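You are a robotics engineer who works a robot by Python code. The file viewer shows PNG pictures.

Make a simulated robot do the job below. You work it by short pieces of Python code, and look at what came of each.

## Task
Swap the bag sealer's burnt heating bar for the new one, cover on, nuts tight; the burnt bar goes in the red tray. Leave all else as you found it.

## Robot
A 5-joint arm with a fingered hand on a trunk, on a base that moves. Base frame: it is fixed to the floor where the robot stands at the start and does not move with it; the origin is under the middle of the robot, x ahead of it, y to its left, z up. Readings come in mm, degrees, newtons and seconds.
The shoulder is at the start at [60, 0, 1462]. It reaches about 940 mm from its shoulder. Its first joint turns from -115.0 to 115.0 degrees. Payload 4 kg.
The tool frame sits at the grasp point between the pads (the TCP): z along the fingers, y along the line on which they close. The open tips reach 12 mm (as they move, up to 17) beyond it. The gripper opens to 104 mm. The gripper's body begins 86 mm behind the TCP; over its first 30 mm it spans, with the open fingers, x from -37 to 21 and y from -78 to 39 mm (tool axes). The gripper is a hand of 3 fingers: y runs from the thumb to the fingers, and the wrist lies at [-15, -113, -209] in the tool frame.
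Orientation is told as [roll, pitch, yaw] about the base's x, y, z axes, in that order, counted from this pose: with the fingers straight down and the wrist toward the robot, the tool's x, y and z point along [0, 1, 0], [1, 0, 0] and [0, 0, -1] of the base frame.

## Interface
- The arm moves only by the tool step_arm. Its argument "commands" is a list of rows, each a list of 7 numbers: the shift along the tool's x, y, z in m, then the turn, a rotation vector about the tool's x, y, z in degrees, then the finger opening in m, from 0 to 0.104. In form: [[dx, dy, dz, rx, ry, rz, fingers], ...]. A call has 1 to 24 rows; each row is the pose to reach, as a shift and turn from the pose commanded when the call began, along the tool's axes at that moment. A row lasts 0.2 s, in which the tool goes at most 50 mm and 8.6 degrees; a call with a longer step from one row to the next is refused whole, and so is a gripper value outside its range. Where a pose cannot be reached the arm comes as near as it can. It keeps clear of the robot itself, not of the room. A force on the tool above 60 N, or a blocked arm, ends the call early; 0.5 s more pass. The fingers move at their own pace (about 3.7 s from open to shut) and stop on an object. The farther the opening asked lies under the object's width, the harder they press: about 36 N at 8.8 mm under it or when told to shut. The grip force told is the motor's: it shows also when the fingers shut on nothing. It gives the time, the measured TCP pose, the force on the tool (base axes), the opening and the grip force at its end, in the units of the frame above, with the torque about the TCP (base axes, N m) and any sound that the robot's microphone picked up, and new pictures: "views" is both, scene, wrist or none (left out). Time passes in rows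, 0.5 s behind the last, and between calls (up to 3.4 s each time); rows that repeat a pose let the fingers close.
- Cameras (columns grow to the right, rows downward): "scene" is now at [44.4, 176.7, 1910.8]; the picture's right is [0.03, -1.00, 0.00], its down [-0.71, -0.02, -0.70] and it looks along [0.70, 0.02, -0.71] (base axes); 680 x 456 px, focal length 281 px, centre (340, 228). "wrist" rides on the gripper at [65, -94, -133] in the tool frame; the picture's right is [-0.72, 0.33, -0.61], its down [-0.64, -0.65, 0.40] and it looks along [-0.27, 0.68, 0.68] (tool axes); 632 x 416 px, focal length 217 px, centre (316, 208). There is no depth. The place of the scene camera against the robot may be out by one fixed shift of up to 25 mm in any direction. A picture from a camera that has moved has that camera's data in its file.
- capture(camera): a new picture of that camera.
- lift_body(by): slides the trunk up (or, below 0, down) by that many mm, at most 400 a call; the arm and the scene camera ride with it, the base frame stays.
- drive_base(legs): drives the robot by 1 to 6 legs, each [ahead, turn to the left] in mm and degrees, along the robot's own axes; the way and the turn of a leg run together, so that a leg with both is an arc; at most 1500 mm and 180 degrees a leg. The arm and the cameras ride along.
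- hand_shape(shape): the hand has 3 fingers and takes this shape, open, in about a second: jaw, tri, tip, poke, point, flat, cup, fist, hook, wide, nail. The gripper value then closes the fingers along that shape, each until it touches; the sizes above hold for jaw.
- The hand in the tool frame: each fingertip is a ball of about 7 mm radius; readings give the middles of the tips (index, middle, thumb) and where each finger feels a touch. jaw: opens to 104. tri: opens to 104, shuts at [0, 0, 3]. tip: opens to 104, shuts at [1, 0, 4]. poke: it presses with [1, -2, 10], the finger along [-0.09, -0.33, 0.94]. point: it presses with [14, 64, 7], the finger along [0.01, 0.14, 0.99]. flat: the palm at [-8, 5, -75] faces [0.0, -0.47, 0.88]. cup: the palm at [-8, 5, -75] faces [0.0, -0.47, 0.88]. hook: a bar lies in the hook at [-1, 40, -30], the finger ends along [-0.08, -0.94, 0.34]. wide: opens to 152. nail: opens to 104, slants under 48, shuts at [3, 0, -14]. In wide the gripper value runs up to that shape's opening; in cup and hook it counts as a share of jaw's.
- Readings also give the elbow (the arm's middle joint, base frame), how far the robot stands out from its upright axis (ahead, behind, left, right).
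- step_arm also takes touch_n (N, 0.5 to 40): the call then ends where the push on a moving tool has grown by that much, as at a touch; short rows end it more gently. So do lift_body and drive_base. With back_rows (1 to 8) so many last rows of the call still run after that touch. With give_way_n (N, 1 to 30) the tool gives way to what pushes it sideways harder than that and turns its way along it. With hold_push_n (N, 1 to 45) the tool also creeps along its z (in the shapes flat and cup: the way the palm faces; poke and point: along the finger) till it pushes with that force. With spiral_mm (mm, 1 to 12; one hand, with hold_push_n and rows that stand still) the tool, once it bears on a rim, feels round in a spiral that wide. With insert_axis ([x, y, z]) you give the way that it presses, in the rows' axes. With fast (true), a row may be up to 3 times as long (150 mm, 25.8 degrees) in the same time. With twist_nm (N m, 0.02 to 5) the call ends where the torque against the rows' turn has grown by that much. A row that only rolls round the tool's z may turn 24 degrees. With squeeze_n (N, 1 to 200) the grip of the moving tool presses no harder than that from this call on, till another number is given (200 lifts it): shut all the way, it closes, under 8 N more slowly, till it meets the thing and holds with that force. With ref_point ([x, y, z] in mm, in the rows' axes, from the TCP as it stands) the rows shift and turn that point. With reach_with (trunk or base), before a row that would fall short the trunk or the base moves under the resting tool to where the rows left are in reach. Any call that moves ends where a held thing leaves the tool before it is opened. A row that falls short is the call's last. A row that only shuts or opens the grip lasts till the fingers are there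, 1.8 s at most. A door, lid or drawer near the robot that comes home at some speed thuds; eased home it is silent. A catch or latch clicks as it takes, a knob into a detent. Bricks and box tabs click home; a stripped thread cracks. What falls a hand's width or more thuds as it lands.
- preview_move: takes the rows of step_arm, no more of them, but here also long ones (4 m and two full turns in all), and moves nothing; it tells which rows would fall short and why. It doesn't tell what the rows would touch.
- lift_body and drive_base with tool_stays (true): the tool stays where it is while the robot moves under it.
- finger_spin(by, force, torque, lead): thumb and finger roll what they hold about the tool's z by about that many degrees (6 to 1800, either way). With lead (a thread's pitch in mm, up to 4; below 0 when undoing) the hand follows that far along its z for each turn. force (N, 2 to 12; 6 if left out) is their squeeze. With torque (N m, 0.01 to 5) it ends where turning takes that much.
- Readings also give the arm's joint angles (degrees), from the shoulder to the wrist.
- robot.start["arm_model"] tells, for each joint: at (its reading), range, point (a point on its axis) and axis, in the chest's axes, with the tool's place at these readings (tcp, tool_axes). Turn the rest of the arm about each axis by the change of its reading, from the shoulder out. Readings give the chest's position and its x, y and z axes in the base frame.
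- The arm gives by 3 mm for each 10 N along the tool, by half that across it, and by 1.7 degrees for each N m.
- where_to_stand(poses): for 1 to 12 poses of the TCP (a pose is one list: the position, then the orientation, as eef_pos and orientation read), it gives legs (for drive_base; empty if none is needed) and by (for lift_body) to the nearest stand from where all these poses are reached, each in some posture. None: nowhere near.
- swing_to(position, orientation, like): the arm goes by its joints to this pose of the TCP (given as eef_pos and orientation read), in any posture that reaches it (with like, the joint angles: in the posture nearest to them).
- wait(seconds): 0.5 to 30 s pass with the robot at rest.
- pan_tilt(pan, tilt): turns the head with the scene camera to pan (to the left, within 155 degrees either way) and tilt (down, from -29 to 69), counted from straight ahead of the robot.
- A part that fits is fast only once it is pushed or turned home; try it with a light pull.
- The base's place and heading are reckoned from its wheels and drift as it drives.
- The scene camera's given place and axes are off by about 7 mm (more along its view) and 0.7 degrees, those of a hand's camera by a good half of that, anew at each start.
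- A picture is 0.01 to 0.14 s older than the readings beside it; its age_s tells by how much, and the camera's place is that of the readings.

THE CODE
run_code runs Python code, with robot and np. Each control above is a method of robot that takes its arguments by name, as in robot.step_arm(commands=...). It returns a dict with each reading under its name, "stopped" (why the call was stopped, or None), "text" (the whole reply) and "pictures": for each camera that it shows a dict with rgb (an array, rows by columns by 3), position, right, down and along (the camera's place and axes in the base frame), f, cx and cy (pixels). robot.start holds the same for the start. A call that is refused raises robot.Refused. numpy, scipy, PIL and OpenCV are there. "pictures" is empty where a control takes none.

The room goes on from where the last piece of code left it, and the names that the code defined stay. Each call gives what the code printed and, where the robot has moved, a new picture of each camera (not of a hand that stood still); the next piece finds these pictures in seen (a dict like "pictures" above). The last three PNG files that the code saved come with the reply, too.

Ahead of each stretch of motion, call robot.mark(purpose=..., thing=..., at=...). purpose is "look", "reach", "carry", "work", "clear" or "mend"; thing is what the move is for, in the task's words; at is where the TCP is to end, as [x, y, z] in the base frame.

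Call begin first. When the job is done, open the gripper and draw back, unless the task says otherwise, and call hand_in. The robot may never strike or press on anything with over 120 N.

Request:
begin()

```text
The code runs in /workdir/runs/start0.
time: 0.0
eef_pos: [282.3, 182.6, 1019.9]
orientation: [2.8, -27.8, 33.7]
contact_force: [0.1, -0.2, 0.0]
torque: [0.03, -0.02, -0.02]
opening: 103.4
grasp_force: 0.1
shape: jaw
fingertips: [[6.6, 57.9, 2.8], [-11.4, 59.1, 3.3], [-0.6, -59.2, 1.8]]
joint angles: [-36.1, 93.0, 0.0, 137.4, 0.0, -115.2, 2.7]
elbow: [331.8, 197.3, 1406.5]
trunk travel left (down, up): [-975.0, 15.0]
robot x, y, heading: [-0.7, 1.9, -0.2]
stands out: [416.0, 286.0, 326.0, 326.0]
chest position: [-0.4, 1.0, 1462.9]
chest axes: [[1.0, 0.0, 0.0], [0.0, 1.0, -0.0002], [0.0, 0.0002, 1.0]]
head pan, tilt: [2.0, 45.3]
at 0 s; pictures: scene, wrist
```

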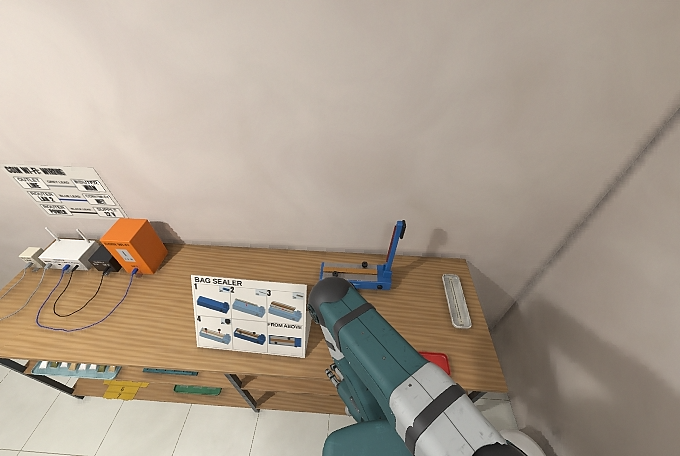

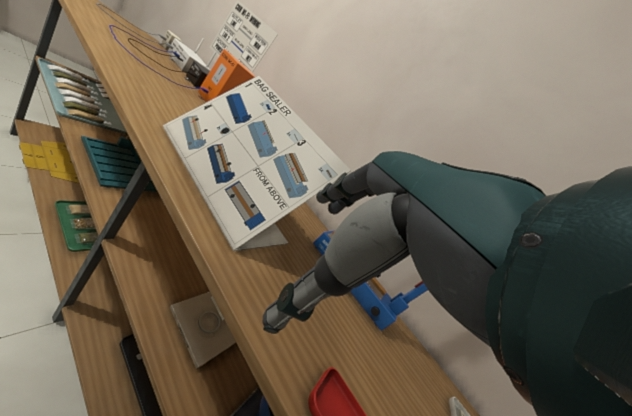

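```python
from PIL import Image
import json
s=robot.start
print({k:v for k,v in s.items() if k not in('pictures','text')})
for c,p in s['pictures'].items():
    print(c,{k:v for k,v in p.items() if k!='rgb'})
def crop(p,box,sc,name):
    im=Image.fromarray(p['rgb'] if isinstance(p,dict) else p).crop(box)
    im=im.resize((int(im.width*sc),int(im.height*sc)),Image.LANCZOS); im.save(name)
crop(s['pictures']['scene'],(180,260,320,370),8,'a.png')
crop(s['pictures']['scene'],(300,200,500,400),6,'b.png')
crop(s['pictures']['wrist'],(150,60,370,270),5,'c.png')
```

```text
{'stopped': None, 'time': 0.0, 'eef_pos': [282.3, 182.6, 1019.9], 'orientation': [2.8, -27.8, 33.7], 'contact_force': [0.1, -0.2, 0.0], 'torque': [0.03, -0.02, -0.02], 'opening': 103.4, 'grasp_force': 0.1, 'shape': 'jaw', 'fingertips': [[6.6, 57.9, 2.8], [-11.4, 59.1, 3.3], [-0.6, -59.2, 1.8]], 'joint angles': [-36.1, 93.0, 0.0, 137.4, 0.0, -115.2, 2.7], 'elbow': [331.8, 197.3, 1406.5], 'trunk travel left (down, up)': [-975.0, 15.0], 'robot x, y, heading': [-0.7, 1.9, -0.2], 'stands out': [416.0, 286.0, 326.0, 326.0], 'chest position': [-0.4, 1.0, 1462.9], 'chest axes': [[1.0, 0.0, 0.0], [0.0, 1.0, -0.0002], [0.0, 0.0002, 1.0]], 'head pan, tilt': [2.0, 45.3], 'arm_model': {'at': [-36.11, 92.97, 0.0, 137.41, 0.0, -115.17, 2.67], 'range': [[-112.0, 112.0], [-18.0, 155.0], [0.0, 0.0], [2.0, 147.0], [0.0, 0.0], [-115.0, 115.0], [-172.0, 172.0]], 'point': [[60.0, -0.2, -99.9], [60.0, -0.2, 0.1], [142.1, 59.7, -5.2], [332.2, 198.4, -54.8], [280.9, 160.9, -155.9], [130.8, 51.5, -309.8], [182.0, 88.8, -339.6]], 'axis': [[0.0, 0.0002, -1.0], [-0.5894, 0.8079, 0.0001], [0.0, 0.0, 0.0], [-0.5894, 0.8079, 0.0001], [0.0, 0.0, 0.0], [-0.5894, 0.8079, 0.0001], [0.7309, 0.5333, -0.4258]], 'slides': [False, False, False, False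, False, False, False], 'tcp': [281.1, 181.9, -441.2], 'tool_axes': [[-0.5727, 0.8187, 0.0423], [0.7363, 0.491, 0.4656], [0.3604, 0.2978, -0.884]]}}
scene {'position': array([  44.4,  176.7, 1910.8]), 'right': array([ 3.420e-02, -9.994e-01,  2.000e-04]), 'down': array([-0.7104, -0.0244, -0.7034]), 'along': array([ 0.7029,  0.0239, -0.7108]), 'f': 281.3, 'cx': 340.0, 'cy': 228.0, 'age_s': 0.043}
wrist {'position': array([ 127.6,  148.3, 1095.4]), 'right': array([ 0.4304, -0.6114,  0.664 ]), 'down': array([ 0.0309, -0.7252, -0.6879]), 'along': array([ 0.9021,  0.3166, -0.2932]), 'f': 217.2, 'cx': 316.0, 'cy': 208.0, 'age_s': 0.046}
at 0 s; pictures: a.png, b.png, c.png
```

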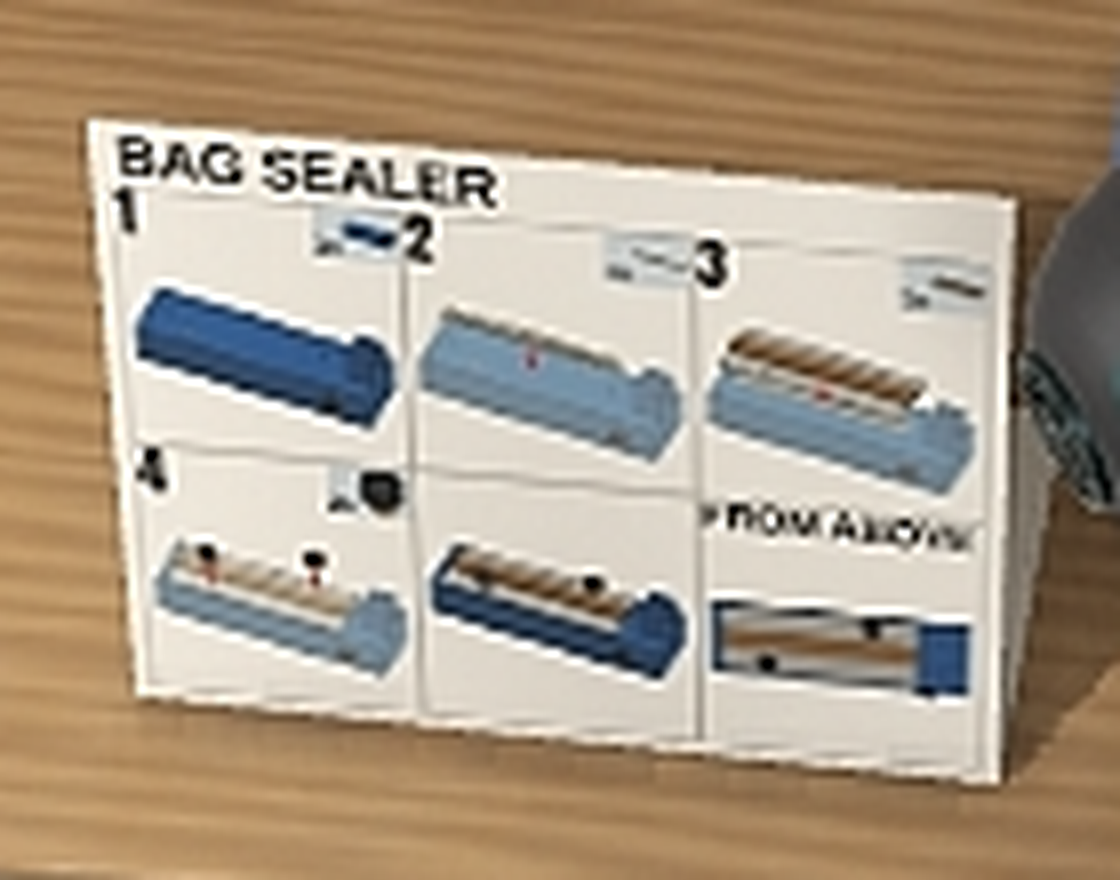

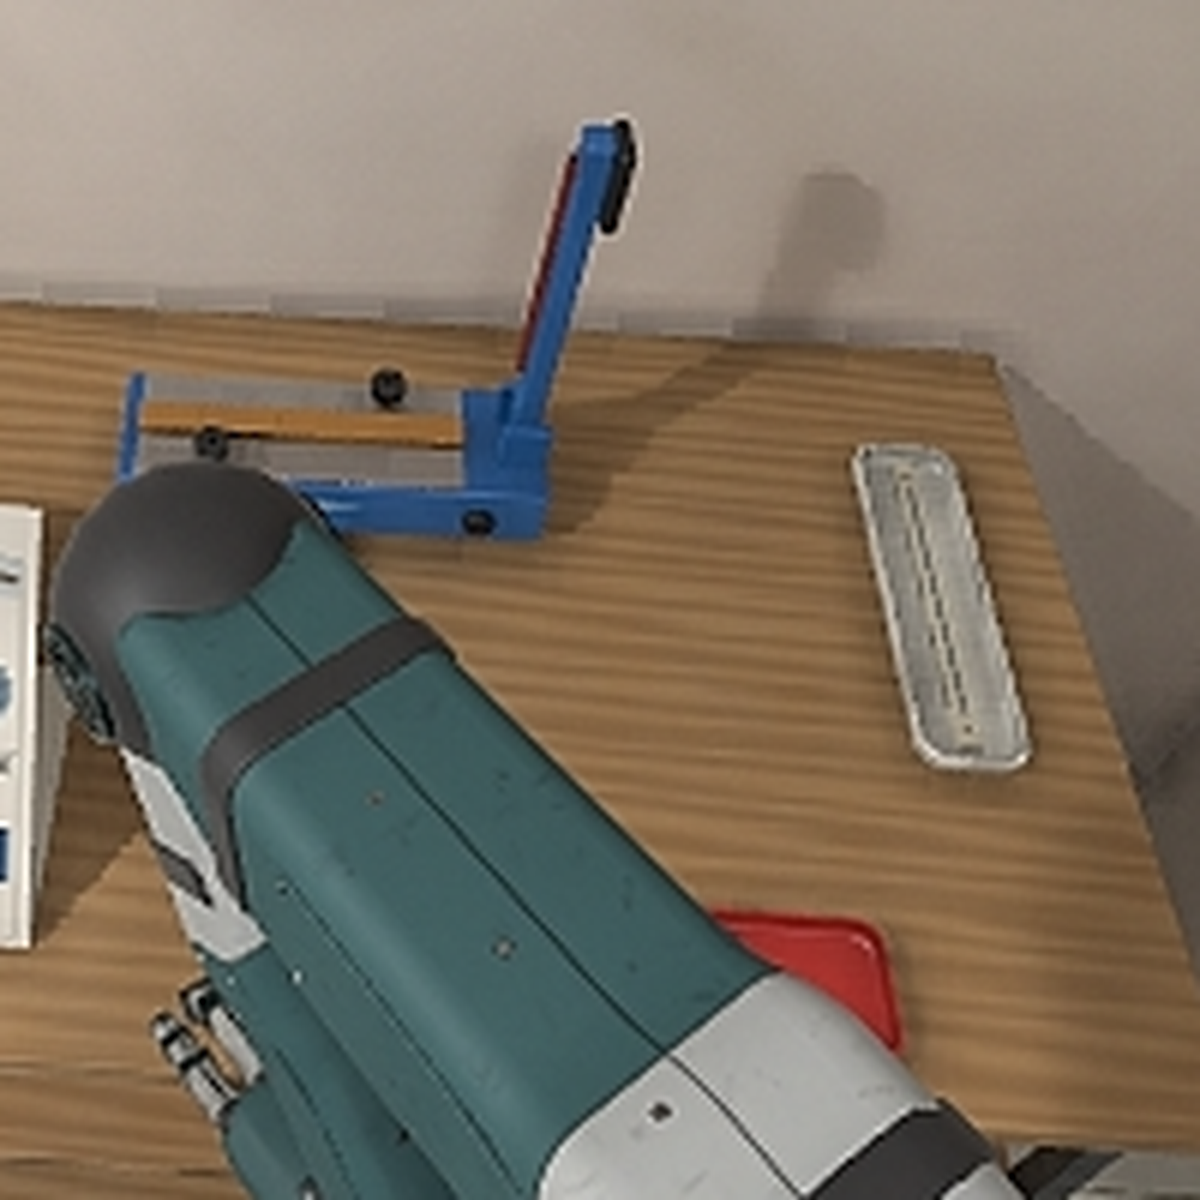

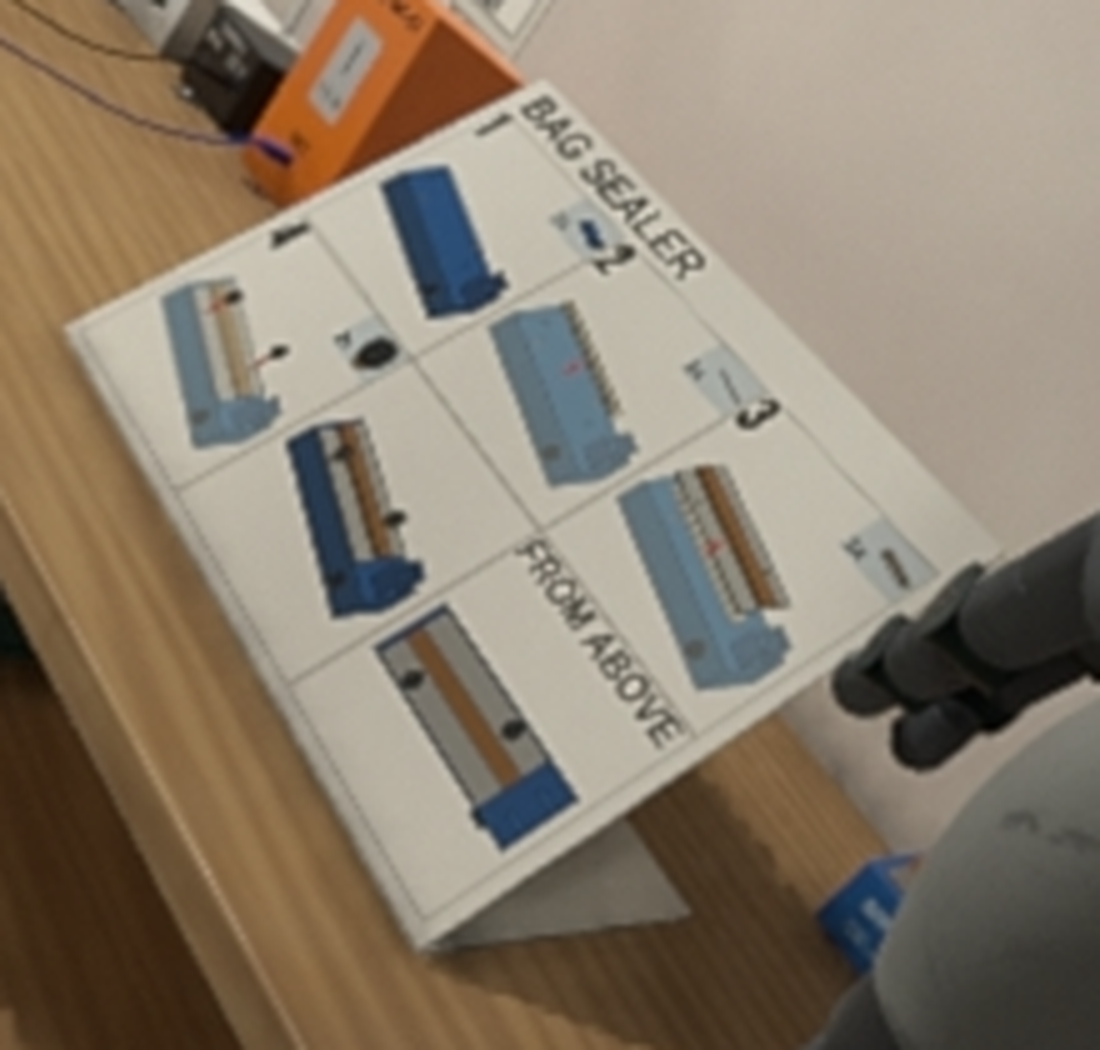

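```python
from scipy.spatial.transform import Rotation as Rot
np.set_printoptions(precision=2,suppress=True)
def ray(p,u,v):
    d=np.array(p['along'])+np.array(p['right'])*(u-p['cx'])/p['f']+np.array(p['down'])*(v-p['cy'])/p['f']
    return np.array(p['position'],float),d/np.linalg.norm(d)
def onz(p,u,v,z):
    o,d=ray(p,u,v); return o+d*(z-o[2])/d[2]
def tri(obs):
    A=np.zeros((3,3));b=np.zeros(3);rs=[]
    for p,u,v in obs:
        o,d=ray(p,u,v);M=np.eye(3)-np.outer(d,d);A+=M;b+=M@o;rs.append((o,M))
    x=np.linalg.solve(A,b)
    return x,np.array([np.linalg.norm(M@(x-o)) for o,M in rs])
def proj(p,X):
    d=np.array(X,float)-p['position'];z=d@p['along']
    return np.array([p['cx']+p['f']*(d@p['right'])/z,p['cy']+p['f']*(d@p['down'])/z]).T
S0=s['pictures']['scene'];W0=s['pictures']['wrist']
print(tri([(S0,305,357.9),(W0,234.8,250)]))
print(tri([(S0,197.3,347),(W0,163.2,125.6)]))
print(tri([(S0,191,275),(W0,258,76)]))
print(tri([(S0,380,287),(W0,375,312)]))
crop(W0,(290,210,490,416),5,'c.png')
```

```text
(array([438.55, 319.72, 813.29]), array([2.56, 2.56]))
(array([469.59, 747.7 , 802.77]), array([2.34, 2.34]))
(array([ 623.46,  740.3 , 1061.76]), array([1.33, 1.33]))
(array([749.14,  25.6 , 829.33]), array([4.35, 4.35]))
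at 0 s; pictures: c.png
```

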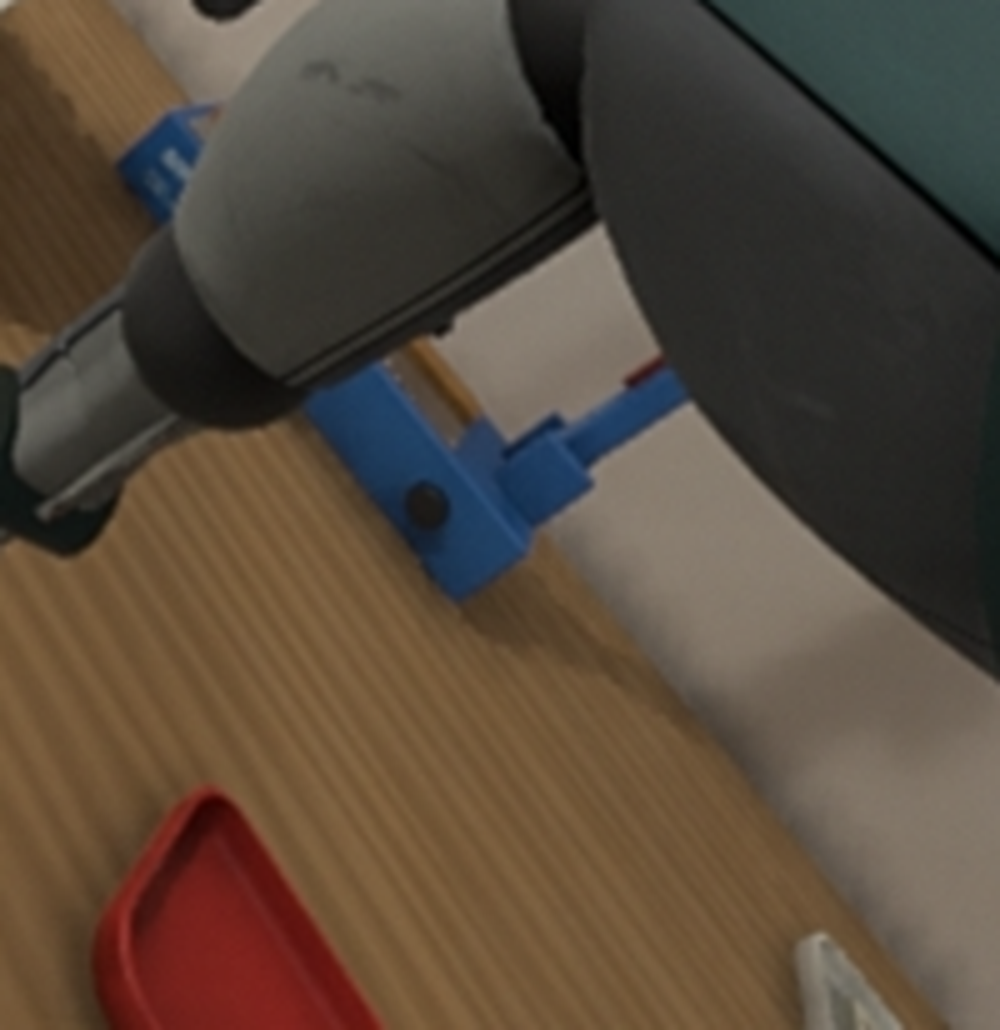

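```python
print(tri([(S0,300+543/6,200+540/6),(W0,290+458/5,210+602/5)]))
print(tri([(S0,300+856/6,200+448/6),(W0,290+815/5,210+935/5)]))
for n,(u,v) in dict(sealFR=(390.5,290),tray1=(443,275),tray2=(458,275),tray3=(455,328),tray4=(471,327),bar1=(450.5,278),bar2=(461.5,322),redBR=(447,353),redFR=(450,375),tabBR=(466,259),tabFR=(509,392),tabFL=(0,357),tabBL=(185,243)).items():
    print(n,onz(S0,u,v,800))
for n,(u,v) in dict(nut1=(335.3,273.7),nut2=(364.7,264.5)).items(): print(n,onz(S0,u,v,875))
print('corner floor',onz(S0,490,335,0), ray(S0,680,105),ray(S0,490,335))
print('red',onz(W0,332,368,820),onz(W0,310,402,820))
crop(S0,(440,256,680,456),4,'a.png')
```

```text
(array([747.51, -21.59, 811.15]), array([6.22, 6.22]))
(array([ 840.43, -275.1 ,  813.2 ]), array([6.65, 6.65]))
sealFR [753.2  -29.72 800.  ]
tray1 [ 844.69 -287.49  800.  ]
tray2 [ 847.15 -358.97  800.  ]
tray3 [ 581.25 -278.07  800.  ]
tray4 [ 587.84 -345.05  800.  ]
bar1 [ 828.66 -319.08  800.  ]
bar2 [ 608.49 -311.8   800.  ]
redBR [ 478.86 -221.78  800.  ]
redFR [ 399.84 -214.4   800.  ]
tabBR [ 946.22 -424.26  800.  ]
tabFR [ 350.93 -408.79  800.  ]
tabFL [ 405.26 1488.52  800.  ]
tabBL [1003.45 1027.56  800.  ]
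nut1 [781.21 222.69 875.  ]
nut2 [836.99  90.15 875.  ]
corner floor [ 925.17 -835.69    0.  ] (array([  44.4,  176.7, 1910.8]), array([ 0.65, -0.72, -0.25])) (array([  44.4,  176.7, 1910.8]), array([ 0.38, -0.43, -0.82]))
red [478.37  51.98 820.  ] [400.57  54.84 820.  ]
at 0 s; pictures: a.png
```

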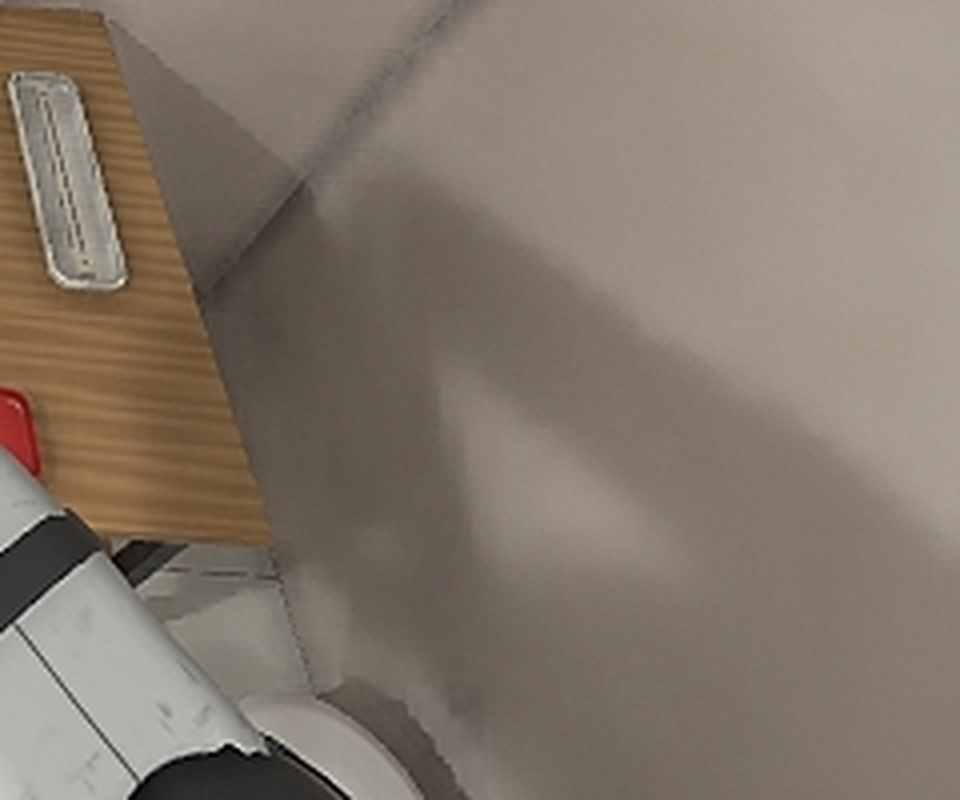

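```python
robot.mark(purpose="look",thing="floor round the base",at=s['eef_pos'])
r=robot.pan_tilt(pan=90,tilt=69)
print(r['text'])
S1=r['pictures']['scene']
crop(S1,(0,0,680,456),2,'a.png')
```

```text
time: 2.0
eef_pos: [282.4, 182.6, 1019.9]
orientation: [2.8, -27.8, 33.7]
contact_force: [-0.1, -0.4, 0.4]
torque: [-0.01, -0.01, -0.03]
opening: 103.4
grasp_force: 0.1
shape: jaw
fingertips: [[6.6, 57.9, 2.8], [-11.4, 59.1, 3.3], [-0.6, -59.2, 1.8]]
joint angles: [-36.1, 93.0, 0.0, 137.4, 0.0, -115.2, 2.7]
elbow: [331.8, 197.3, 1406.5]
trunk travel left (down, up): [-975.0, 15.0]
robot x, y, heading: [-0.7, 1.9, -0.2]
stands out: [416.0, 286.0, 326.0, 326.0]
chest position: [-0.4, 1.0, 1462.9]
chest axes: [[1.0, 0.0, 0.0], [0.0, 1.0, -0.0002], [0.0, 0.0002, 1.0]]
head pan, tilt: [90.0, 68.7]
at 2 s; pictures: scene, wrist, a.png
```

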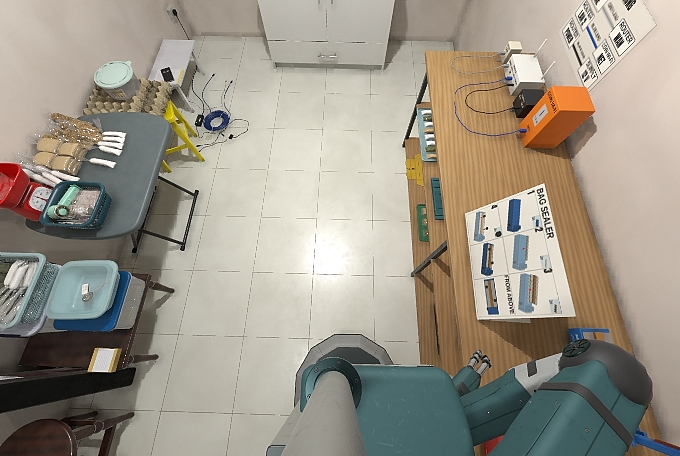

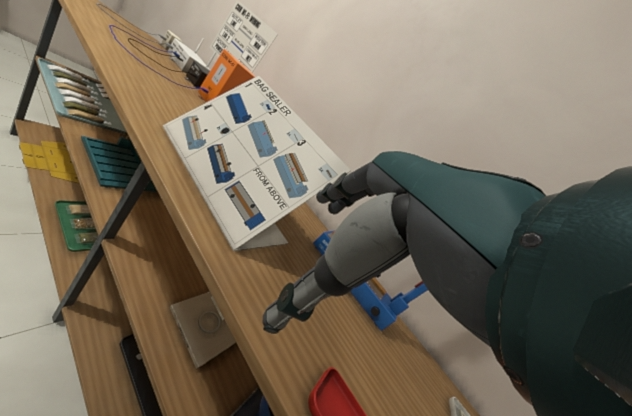

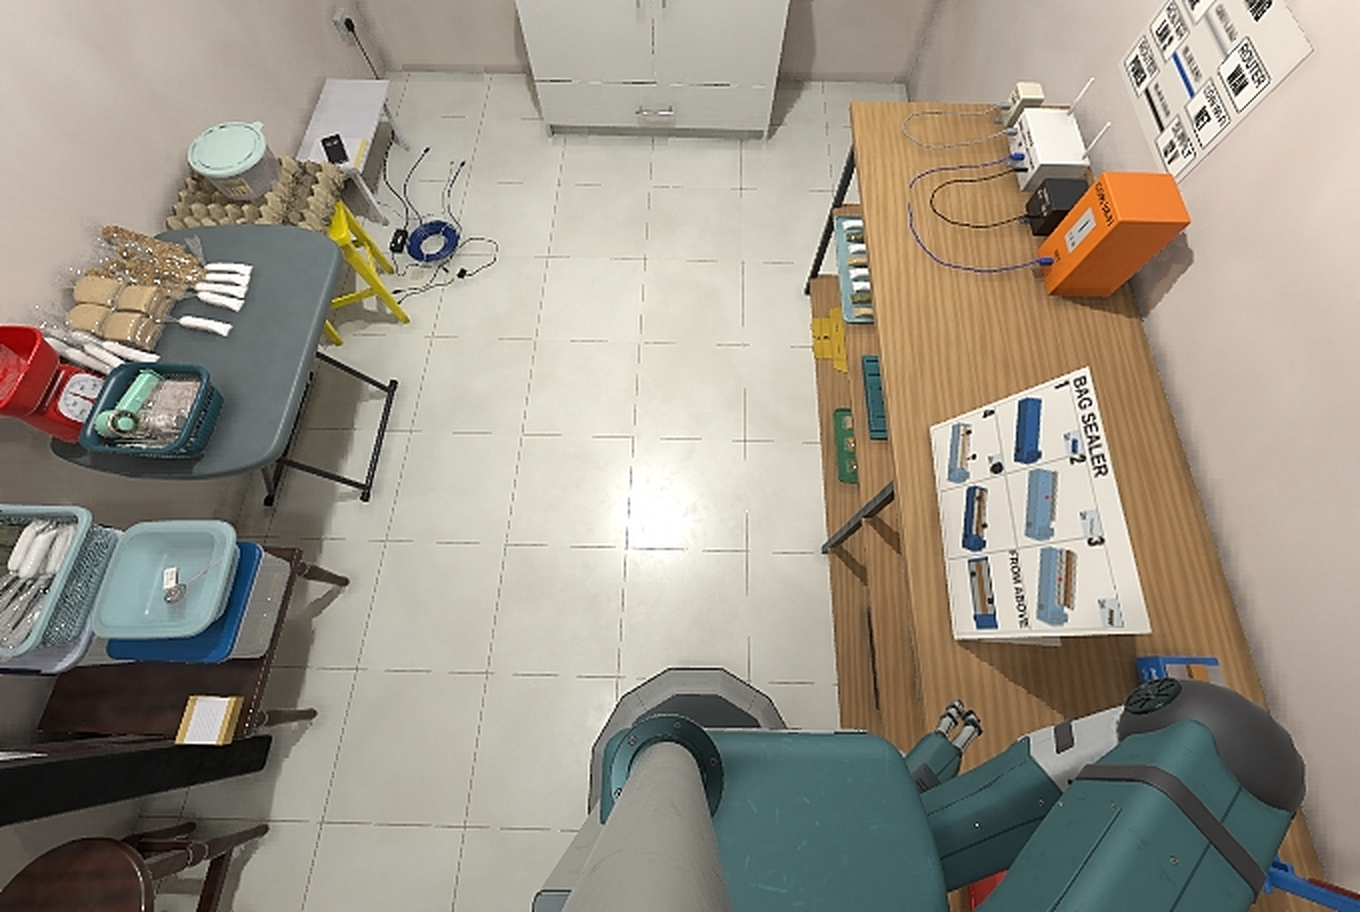

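```python
print({k:v for k,v in S1.items() if k!='rgb'})
print('card BR',tri([(S0,305,357.9),(W0,234.8,250),(S1,477,319.5)]))
print('card TR',tri([(S0,307,284.7),(S1,576,316.5)]))
for z in (100,200,300):
    print(z,[onz(S1,u/2,v/2,z)[:2] for u,v in [(590,800),(592,752),(620,697),(665,668),(720,668),(765,695),(786,730)]])
for z in (200,800,1200,1400): print('col',z,onz(S1,538/2,890/2,z))
print('edge',onz(S1,425.5,51,805),onz(S1,463,365,805),'low shelf',onz(S1,419,360,60),'leg',onz(S1,412,276,0),onz(S1,403.5,146,0))
print('behind',onz(S1,174,290,0),onz(S1,158,357,0),onz(S1,134,415,0),onz(S1,134,377,0))
am=s['arm_model']
A0=np.array(am['at']);PT=np.array(am['point']);AX=np.array(am['axis']);TC=np.array(am['tcp']);TA=np.array(am['tool_axes']).T
def fk(q):
    R=np.eye(3);t=np.zeros(3);pts=[]
    for i in range(7):
        pts.append(R@PT[i]+t)
        if np.linalg.norm(AX[i])<.5: continue
        Ri=Rot.from_rotvec(AX[i]/np.linalg.norm(AX[i])*np.radians(q[i]-A0[i])).as_matrix()
        t=R@(PT[i]-Ri@PT[i])+t;R=R@Ri
    return R@TC+t,R@TA,np.array(pts)
for q in ([0,90,0,0,0,0,0],[0,90,0,2,0,53,0]):
    print(*fk(q),sep='\n')
print(TA.T@AX[6], TA.T@(PT[5]-TC))
```

```text
{'position': array([ -59.9,  241.2, 1875.1]), 'right': array([ 1., -0.,  0.]), 'down': array([-0.  , -0.93, -0.36]), 'along': array([ 0.  ,  0.36, -0.93]), 'f': 281.3, 'cx': 340.0, 'cy': 228.0, 'age_s': 0.028}
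card BR (array([429.47, 310.7 , 824.85]), array([ 9.98,  1.58, 10.14]))
card TR (array([ 560.51,  298.09, 1109.72]), array([7.92, 7.92]))
100 [array([-306.39,  -76.89]), array([-307.47,   40.03]), array([-234.18,  182.13]), array([-104.3,  260.8]), array([ 58.1 , 260.68]), array([186.9 , 187.18]), array([241.58,  95.42])]
200 [array([-292.5 ,  -58.97]), array([-293.52,   51.36]), array([-224.36,  185.46]), array([-101.8 ,  259.69]), array([ 51.46, 259.58]), array([173.  , 190.23]), array([224.59, 103.63])]
300 [array([-278.62,  -41.05]), array([-279.58,   62.7 ]), array([-214.54,  188.79]), array([-99.3 , 258.59]), array([ 44.81, 258.49]), array([159.09, 193.27]), array([207.61, 111.84])]
col 200 [-409.28 -250.56  200.  ]
col 800 [-284.14  -74.42  800.  ]
col 1200 [-200.71   43.01 1200.  ]
col 1400 [-158.99  101.73 1400.  ]
edge [ 403.44 1684.82  805.  ] [362.06 153.15 805.  ] low shelf [402.42 118.43  60.  ] leg [423.22 625.61   0.  ] [ 453.46 1681.25    0.  ]
behind [-1153.46   533.9      0.  ] [-1164.79   132.       0.  ] [-1230.92  -168.05     0.  ] [-1281.84    24.09     0.  ]
[989.34  14.97 -35.09]
[[-0.   0.6  0.8]
 [ 1.  -0.   0. ]
 [ 0.   0.8 -0.6]]
[[ 60.    -0.2  -99.9 ]
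 [ 60.01  -0.2    0.1 ]
 [161.78  -0.2    0.06]
 [399.35  -0.18 -37.31]
 [512.77  -0.25   0.03]
 [753.98  -0.17   0.11]
 [823.99  -0.21   0.12]]
[ 861.23   14.99 -225.27]
[[-0.    1.   -0.03]
 [ 1.    0.    0.  ]
 [ 0.   -0.03 -1.  ]]
[[ 60.    -0.2  -99.9 ]
 [ 60.01  -0.2    0.1 ]
 [161.78  -0.2    0.06]
 [399.35  -0.18 -37.31]
 [514.01  -0.25  -3.95]
 [755.07  -0.16 -12.29]
 [795.24  -0.2  -69.63]]
[0.  0.6 0.8] [ -15.12 -113.51 -209.16]
at 2 s; pictures: none, as the robot has not moved
```

```python
print('edge W',onz(W0,150,160,810),onz(W0,211,270,810),onz(W0,292,416,810),onz(W0,66,0,810))
for a,b in [((145,375),(462,391)),((141,417),(462,431)),((300,480),(464,489))]:
    A=onz(S0,300+a[0]/6,200+a[1]/6,875);B=onz(S0,300+b[0]/6,200+b[1]/6,875);d=A-B
    print(A,B,np.degrees(np.arctan2(d[1],d[0]))-90)
A=onz(W0,290+118/5,210+170/5,810);B=onz(W0,290+458/5,210+602/5,810);d=A-B;print(A,B,np.degrees(np.arctan2(d[1],d[0]))-90)
print('low shelf W',onz(W0,17,122,100),onz(W0,85,416,100),'leg',onz(W0,55,322,0))
```

```text
edge W [376.78 563.71 810.  ] [375.08 290.96 810.  ] [373.7   61.92 810.  ] [ 397.54 1375.78  810.  ]
[842.09 276.97 875.  ] [835.11  33.93 875.  ] -1.6455008931999657
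[802.37 277.05 875.  ] [797.79  36.1  875.  ] -1.089692892327804
[750.02 156.82 875.  ] [746.33  37.65 875.  ] -1.7724781239508047
[748.9  288.16 810.  ] [751.21 -16.14 810.  ] 0.4349581046443518
low shelf W [ 444.22 1687.24  100.  ] [412.11 311.8  100.  ] leg [430.18 654.2    0.  ]
at 2 s; pictures: none, as the robot has not moved
```

```python
robot.mark(purpose="reach",thing="bag sealer",at=[330,340,1020])
r=robot.drive_base(legs=[[0,73],[163,0],[0,-73]])
print(r['text'])
S2=r['pictures']['scene']
r=robot.pan_tilt(pan=-22,tilt=46)
S3=r['pictures']['scene']
print({k:v for k,v in S3.items() if k!='rgb'})
```

```text
time: 10.0
eef_pos: [322.9, 341.2, 1019.9]
orientation: [2.7, -27.7, 34.1]
contact_force: [0.3, -0.1, -0.3]
torque: [0.0, 0.02, -0.03]
opening: 104.1
grasp_force: 0.1
shape: jaw
fingertips: [[6.6, 57.9, 2.8], [-11.4, 59.1, 3.3], [-0.6, -59.2, 1.8]]
joint angles: [-36.1, 93.0, 0.0, 137.4, 0.0, -115.2, 2.6]
elbow: [375.4, 355.5, 1405.9]
trunk travel left (down, up): [-975.0, 15.0]
robot x, y, heading: [45.8, 156.1, 0.1]
stands out: [416.0, 286.0, 326.0, 326.0]
chest position: [45.5, 157.7, 1462.4]
chest axes: [[1.0, 0.0056, 0.0001], [-0.0056, 1.0, -0.0003], [-0.0001, 0.0003, 1.0]]
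head pan, tilt: [90.0, 68.7]
{'position': array([  79.3,  291.9, 1909.7]), 'right': array([-0.37, -0.93,  0.  ]), 'down': array([-0.67,  0.26, -0.7 ]), 'along': array([ 0.65, -0.26, -0.72]), 'f': 281.3, 'cx': 340.0, 'cy': 228.0, 'age_s': 0.05}
at 12 s; pictures: scene, wrist
```

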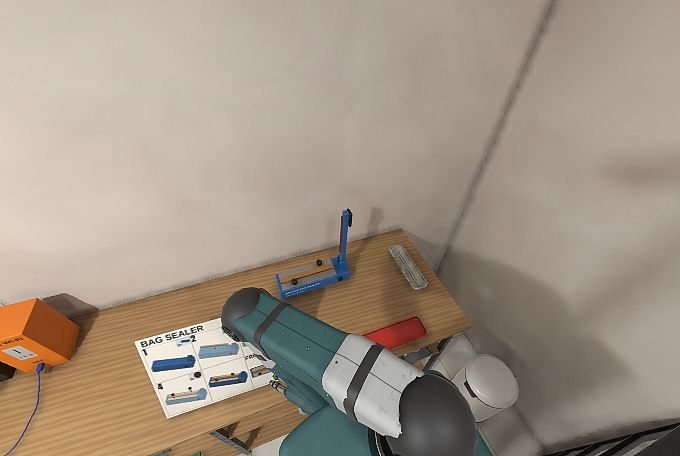

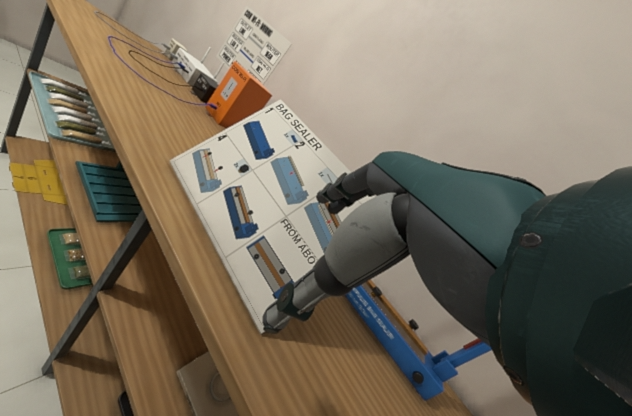

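```python
def cap(c,n=4):
    ps=[robot.capture(camera=c)['pictures'][c] for i in range(n)]
    p=dict(ps[-1]);p['rgb']=np.mean([q['rgb'].astype(float) for q in ps],0).round().astype(np.uint8);return p
S3=cap('scene');W3=cap('wrist')
crop(S3,(265,200,365,310),10,'a.png');crop(S3,(375,230,445,300),14,'b.png');crop(W3,(335,270,495,410),7,'c.png')
```

```text
at 12 s; pictures: a.png, b.png, c.png
```

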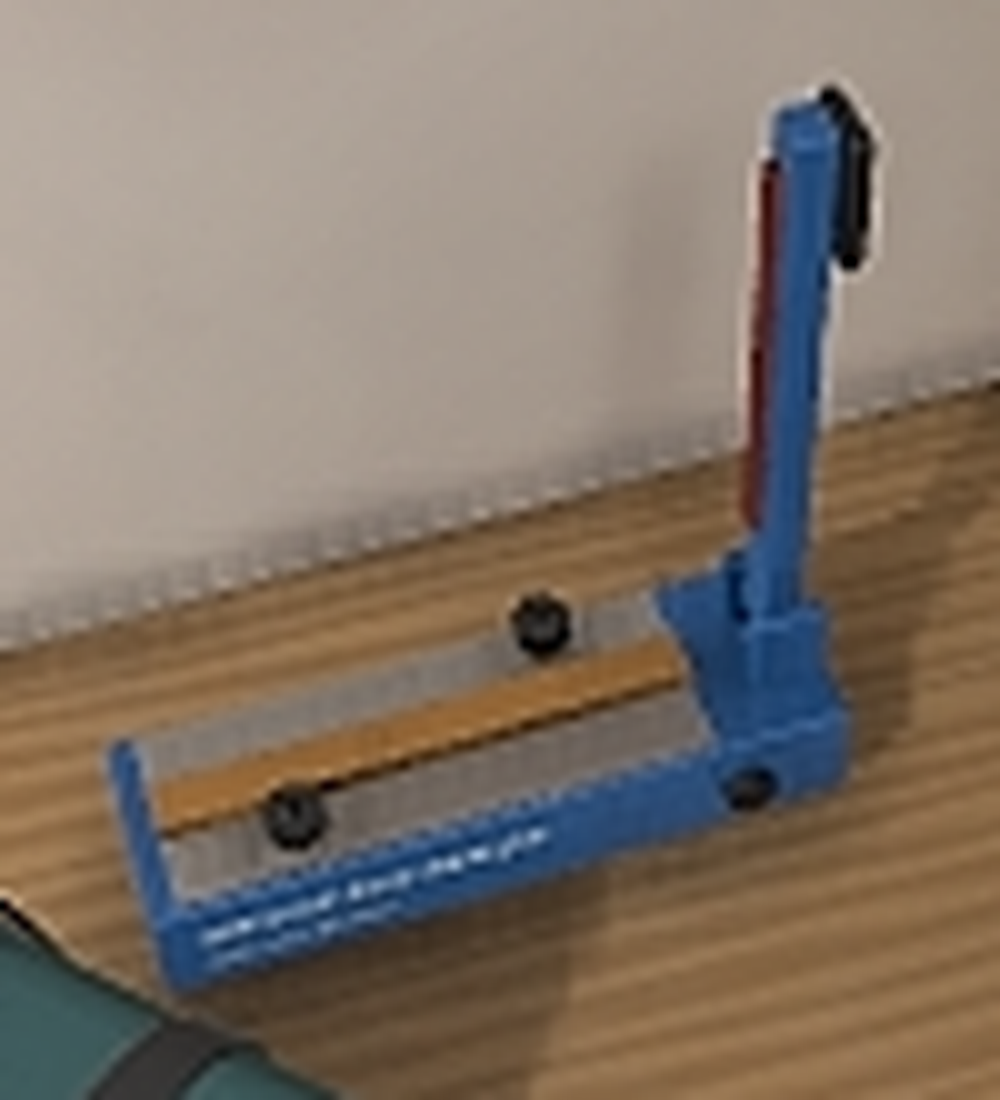

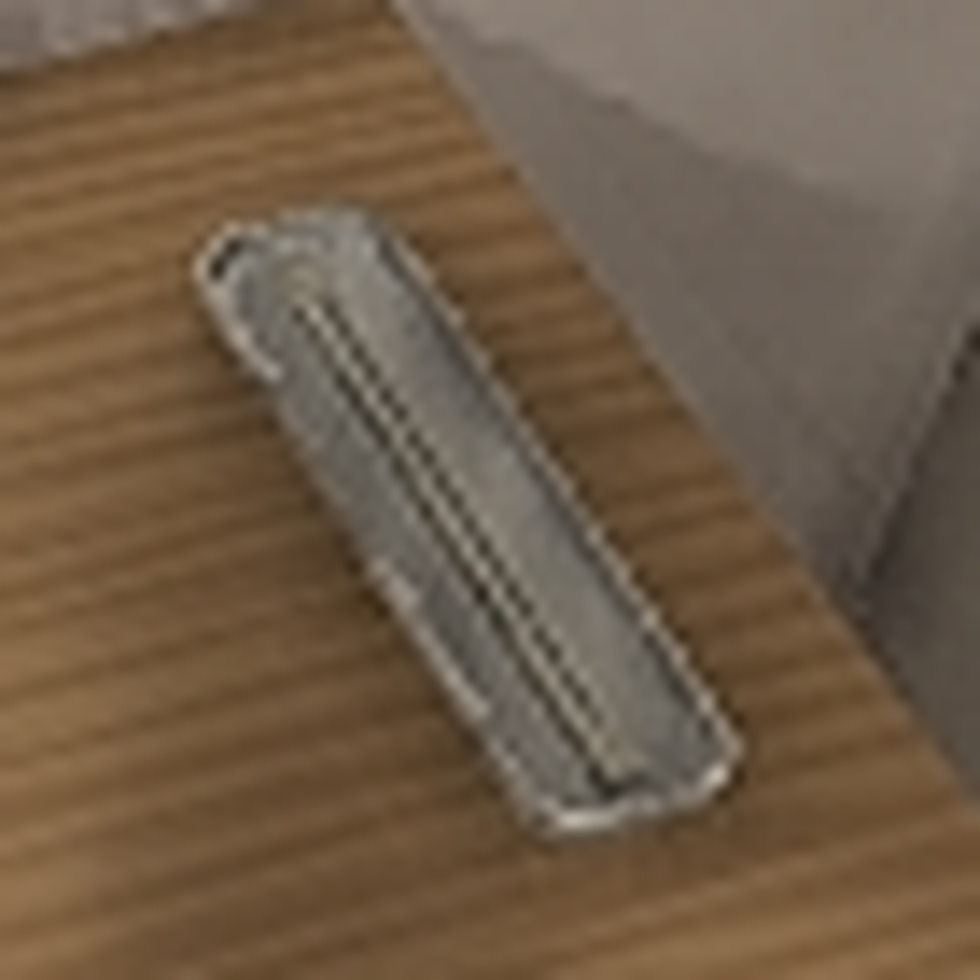

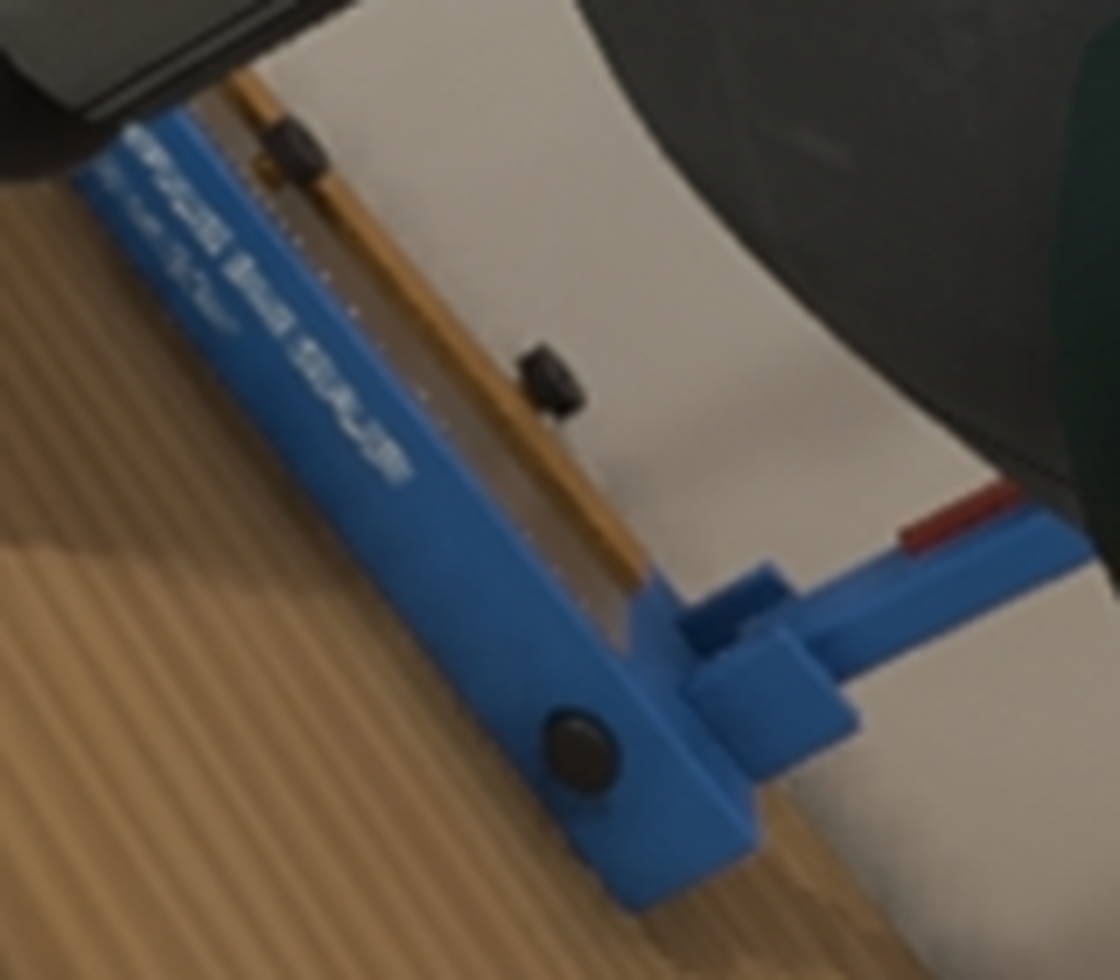

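```python
n1,e1=tri([(S3,294.7,281.8),(W3,335+298/7,270+150/7),(S0,335.3,273.7)])
n2,e2=tri([(S3,319.1,262.5),(W3,335+552/7,270+382/7),(S0,364.7,264.5)])
print(n1,e1,n2,e2)
print('lever top',tri([(S3,345.5,212.5),(S0,400,222.5)]))
print('knob',tri([(W0,375,311),(W3,335+582/7,270+750/7),(S3,339.8,278.7),(S0,380,287)]))
print('corner',tri([(W0,290+458/5,210+602/5),(W3,335+635/7,270+915/7),(S3,349.5,278),(S0,390.5,290)]))
R0=np.array([[0,1,0],[1,0,0],[0,0,-1.]]).T
def ori2R(o): return Rot.from_euler('xyz',o,degrees=True).as_matrix()@R0
def R2ori(R): return Rot.from_matrix(R@R0.T).as_euler('xyz',degrees=True)
print(ori2R(s['orientation']),TA)
last=r
def upd(r,show=True):
    global last
    last=r
    if show:
        print({k:r.get(k) for k in('time','stopped','eef_pos','orientation','contact_force','torque','opening','grasp_force','fingertips','joint angles','chest position')})
        std={'time','eef_pos','orientation','contact_force','torque','opening','grasp_force','shape','fingertips','joint angles','elbow','trunk travel left (down, up)','robot x, y, heading','stands out','chest position','chest axes','head pan, tilt'}
        for l in r['text'].split('\n'):
            if l.split(':')[0] not in std: print('  >',l)
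    return r
def cur(): return np.array(last['eef_pos'],float),ori2R(last['orientation'])
def shoulder():
    return np.array(last['chest position'])+np.array(last['chest axes'])[0]*60
def down(P):
    d=np.array(P[:2])-shoulder()[:2]
    return ori2R([0,0,np.degrees(np.arctan2(d[1],d[0])-np.arcsin(15.0/np.linalg.norm(d)))])
def rows_of(poses,P0=None,Rr=None):
    if P0 is None: P0,Rr=cur()
    return [[*(Rr.T@(np.array(P)-P0)/1000),*Rot.from_matrix(Rr.T@R).as_rotvec(degrees=True),g/1000] for P,R,g in poses]
print(shoulder())
for P in ([775,215,960],[830,85,890]):
    print(robot.where_to_stand(poses=[[*P,*R2ori(down(P))]])['text'])
```

```text
[777.44 226.71 881.75] [1.89 6.25 4.37] [837.05  96.18 880.1 ] [1.86 8.12 6.56]
lever top (array([ 828.31,  -27.69, 1156.15]), array([0.04, 0.04]))
knob (array([752.49,  28.55, 830.37]), array([2.85, 7.62, 1.98, 8.35]))
corner (array([753.94, -20.09, 808.05]), array([3.14, 8.97, 2.28, 9.86]))
[[-0.57  0.74  0.36]
 [ 0.82  0.49  0.3 ]
 [ 0.04  0.47 -0.88]] [[-0.57  0.74  0.36]
 [ 0.82  0.49  0.3 ]
 [ 0.04  0.47 -0.88]]
[ 105.6   157.98 1462.4 ]
legs: []
by: -300.0
legs: []
by: -300.0
at 12 s; pictures: scene, wrist
```

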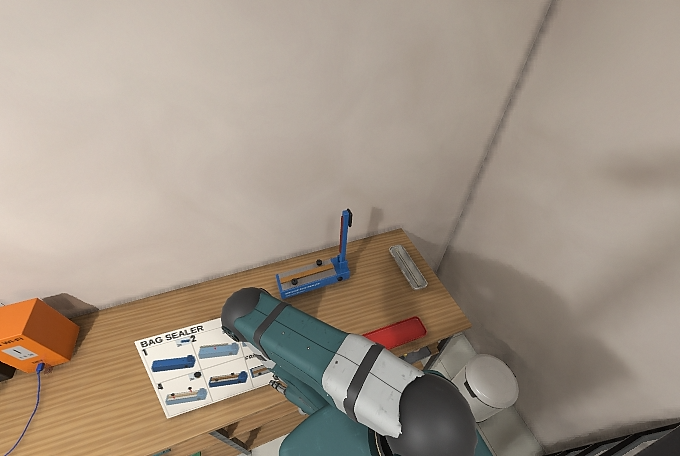

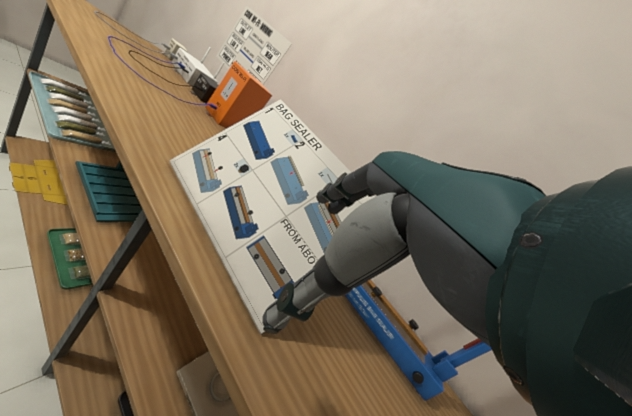

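```python
from scipy.interpolate import PchipInterpolator
aT=TA.T@AX[6];aT[0]=0;aT/=np.linalg.norm(aT);PD=np.degrees(np.arctan2(aT[2],aT[1]))
Rh=np.array([[0,aT[1],aT[2]],[1,0,0],[0,aT[2],-aT[1]]]);WO=np.array([-15.1,-113.5,-209.2])
def Rof(P,p=PD,rho=0,sh=None):
    sh=shoulder() if sh is None else sh
    Rl=Rot.from_euler('YX',[p,rho],degrees=True).as_matrix()@Rh
    lat=-(Rl@WO)[1];d=np.array(P[:2])-sh[:2]
    al=np.arctan2(d[1],d[0])-np.arcsin(lat/np.linalg.norm(d))
    return Rot.from_euler('z',al).as_matrix()@Rl
def prho(P,R):
    W=P+R@WO-shoulder();al=np.arctan2(W[1],W[0])
    e=Rot.from_matrix(Rot.from_euler('z',-al).as_matrix()@R@Rh.T).as_euler('YZX',degrees=True)
    return e[0],e[2]
G=104.
def plan(wps,step=35,ang=6.5,ease=True):
    # wps: [x,y,z,pitch,roll,grip]; smooth curve through them on the arm's 5-joint manifold
    P,R=cur();pts=np.array([[*P,*prho(P,R),G]]+[list(w) for w in wps],float)
    L=[max(np.linalg.norm(b[:3]-a[:3])/step,np.linalg.norm(b[3:5]-a[3:5])/ang,.3) for a,b in zip(pts[:-1],pts[1:])]
    t=np.r_[0,np.cumsum(L)];f=PchipInterpolator(t,pts)
    n=max(1,int(np.ceil(t[-1]*(1.25 if ease else 1)-1e-6)))
    while True:
        u=np.arange(1,n+1)/n
        if ease: u=.45*u+.55*(1-np.cos(np.pi*u))/2
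        out=[(q[:3],Rof(q[:3],q[3],q[4]),float(np.clip(q[5],0,104))) for q in f(u*t[-1])]
        pr=[(P,R,0)]+out
        if all(np.linalg.norm(b[0]-a[0])<48 and np.degrees(Rot.from_matrix(a[1].T@b[1]).magnitude())<8.2 for a,b in zip(pr[:-1],pr[1:])): return out
        n+=1
def D(x,y,z,g): return [x,y,z,PD,0,g]
def go(wps,step=35,ang=6.5,ease=True,hold=0,show=True,**kw):
    global G
    out=plan(wps,step,ang,ease);out+=[out[-1]]*hold
    assert len(out)<=24,len(out)
    r=robot.step_arm(commands=rows_of(out),**kw);G=out[-1][2]
    return upd(r,show)
def prev(wps,**kw): print(robot.preview_move(commands=rows_of(plan(wps,**kw)))['text'])
print(prho(*cur()),PD)
w=[[470,250,1150,40,1,104],D(680,185,1270,104)]
prev(w)
```

```text
(np.float64(25.06280763335613), np.float64(3.106575508513357)) 53.00270635529357
would fall short: row 4, 5, 6, 7, 8, 9, 10, 11, 12, 13, 14, 15, 16, 17 (row 4: joint 3 at its end (1 is at the shoulder); short by 5.0 mm and 1.0 degrees; another posture of the arm reaches the last pose; with reach_with the robot looks for a place from which the rows are in reach)
fingertips at the last pose, as now bent (base frame): [[740.0, 192.0, 1267.0], [741.0, 175.0, 1266.0], [623.0, 184.0, 1268.0]]
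at 12 s; pictures: scene, wrist
```

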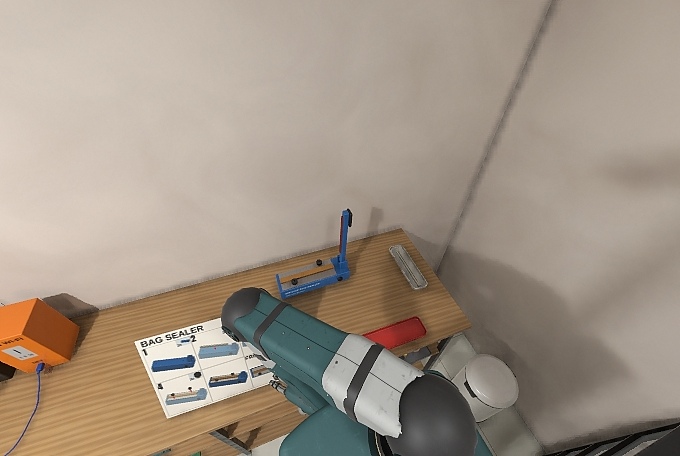

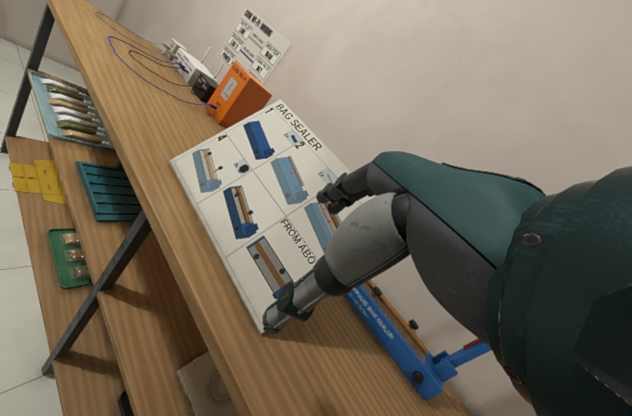

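```python
w=[[500,215,1090,40,1,90],D(680,185,1270,50)]
t=robot.preview_move(commands=rows_of(plan(w)))['text'];print(t)
if 'row ' not in t.split('\n')[0]:
    robot.mark(purpose="reach",thing="left nut",at=[777,227,884])
    go(w)
    upd(robot.hand_shape(shape='tip'));G=104.
    Wa=cap('wrist');Sa=cap('scene')
```

```text
every row is in reach
fingertips at the last pose, as now bent (base frame): [[740.0, 192.0, 1267.0], [741.0, 175.0, 1266.0], [623.0, 184.0, 1268.0]]
at 12 s; pictures: scene, wrist
```

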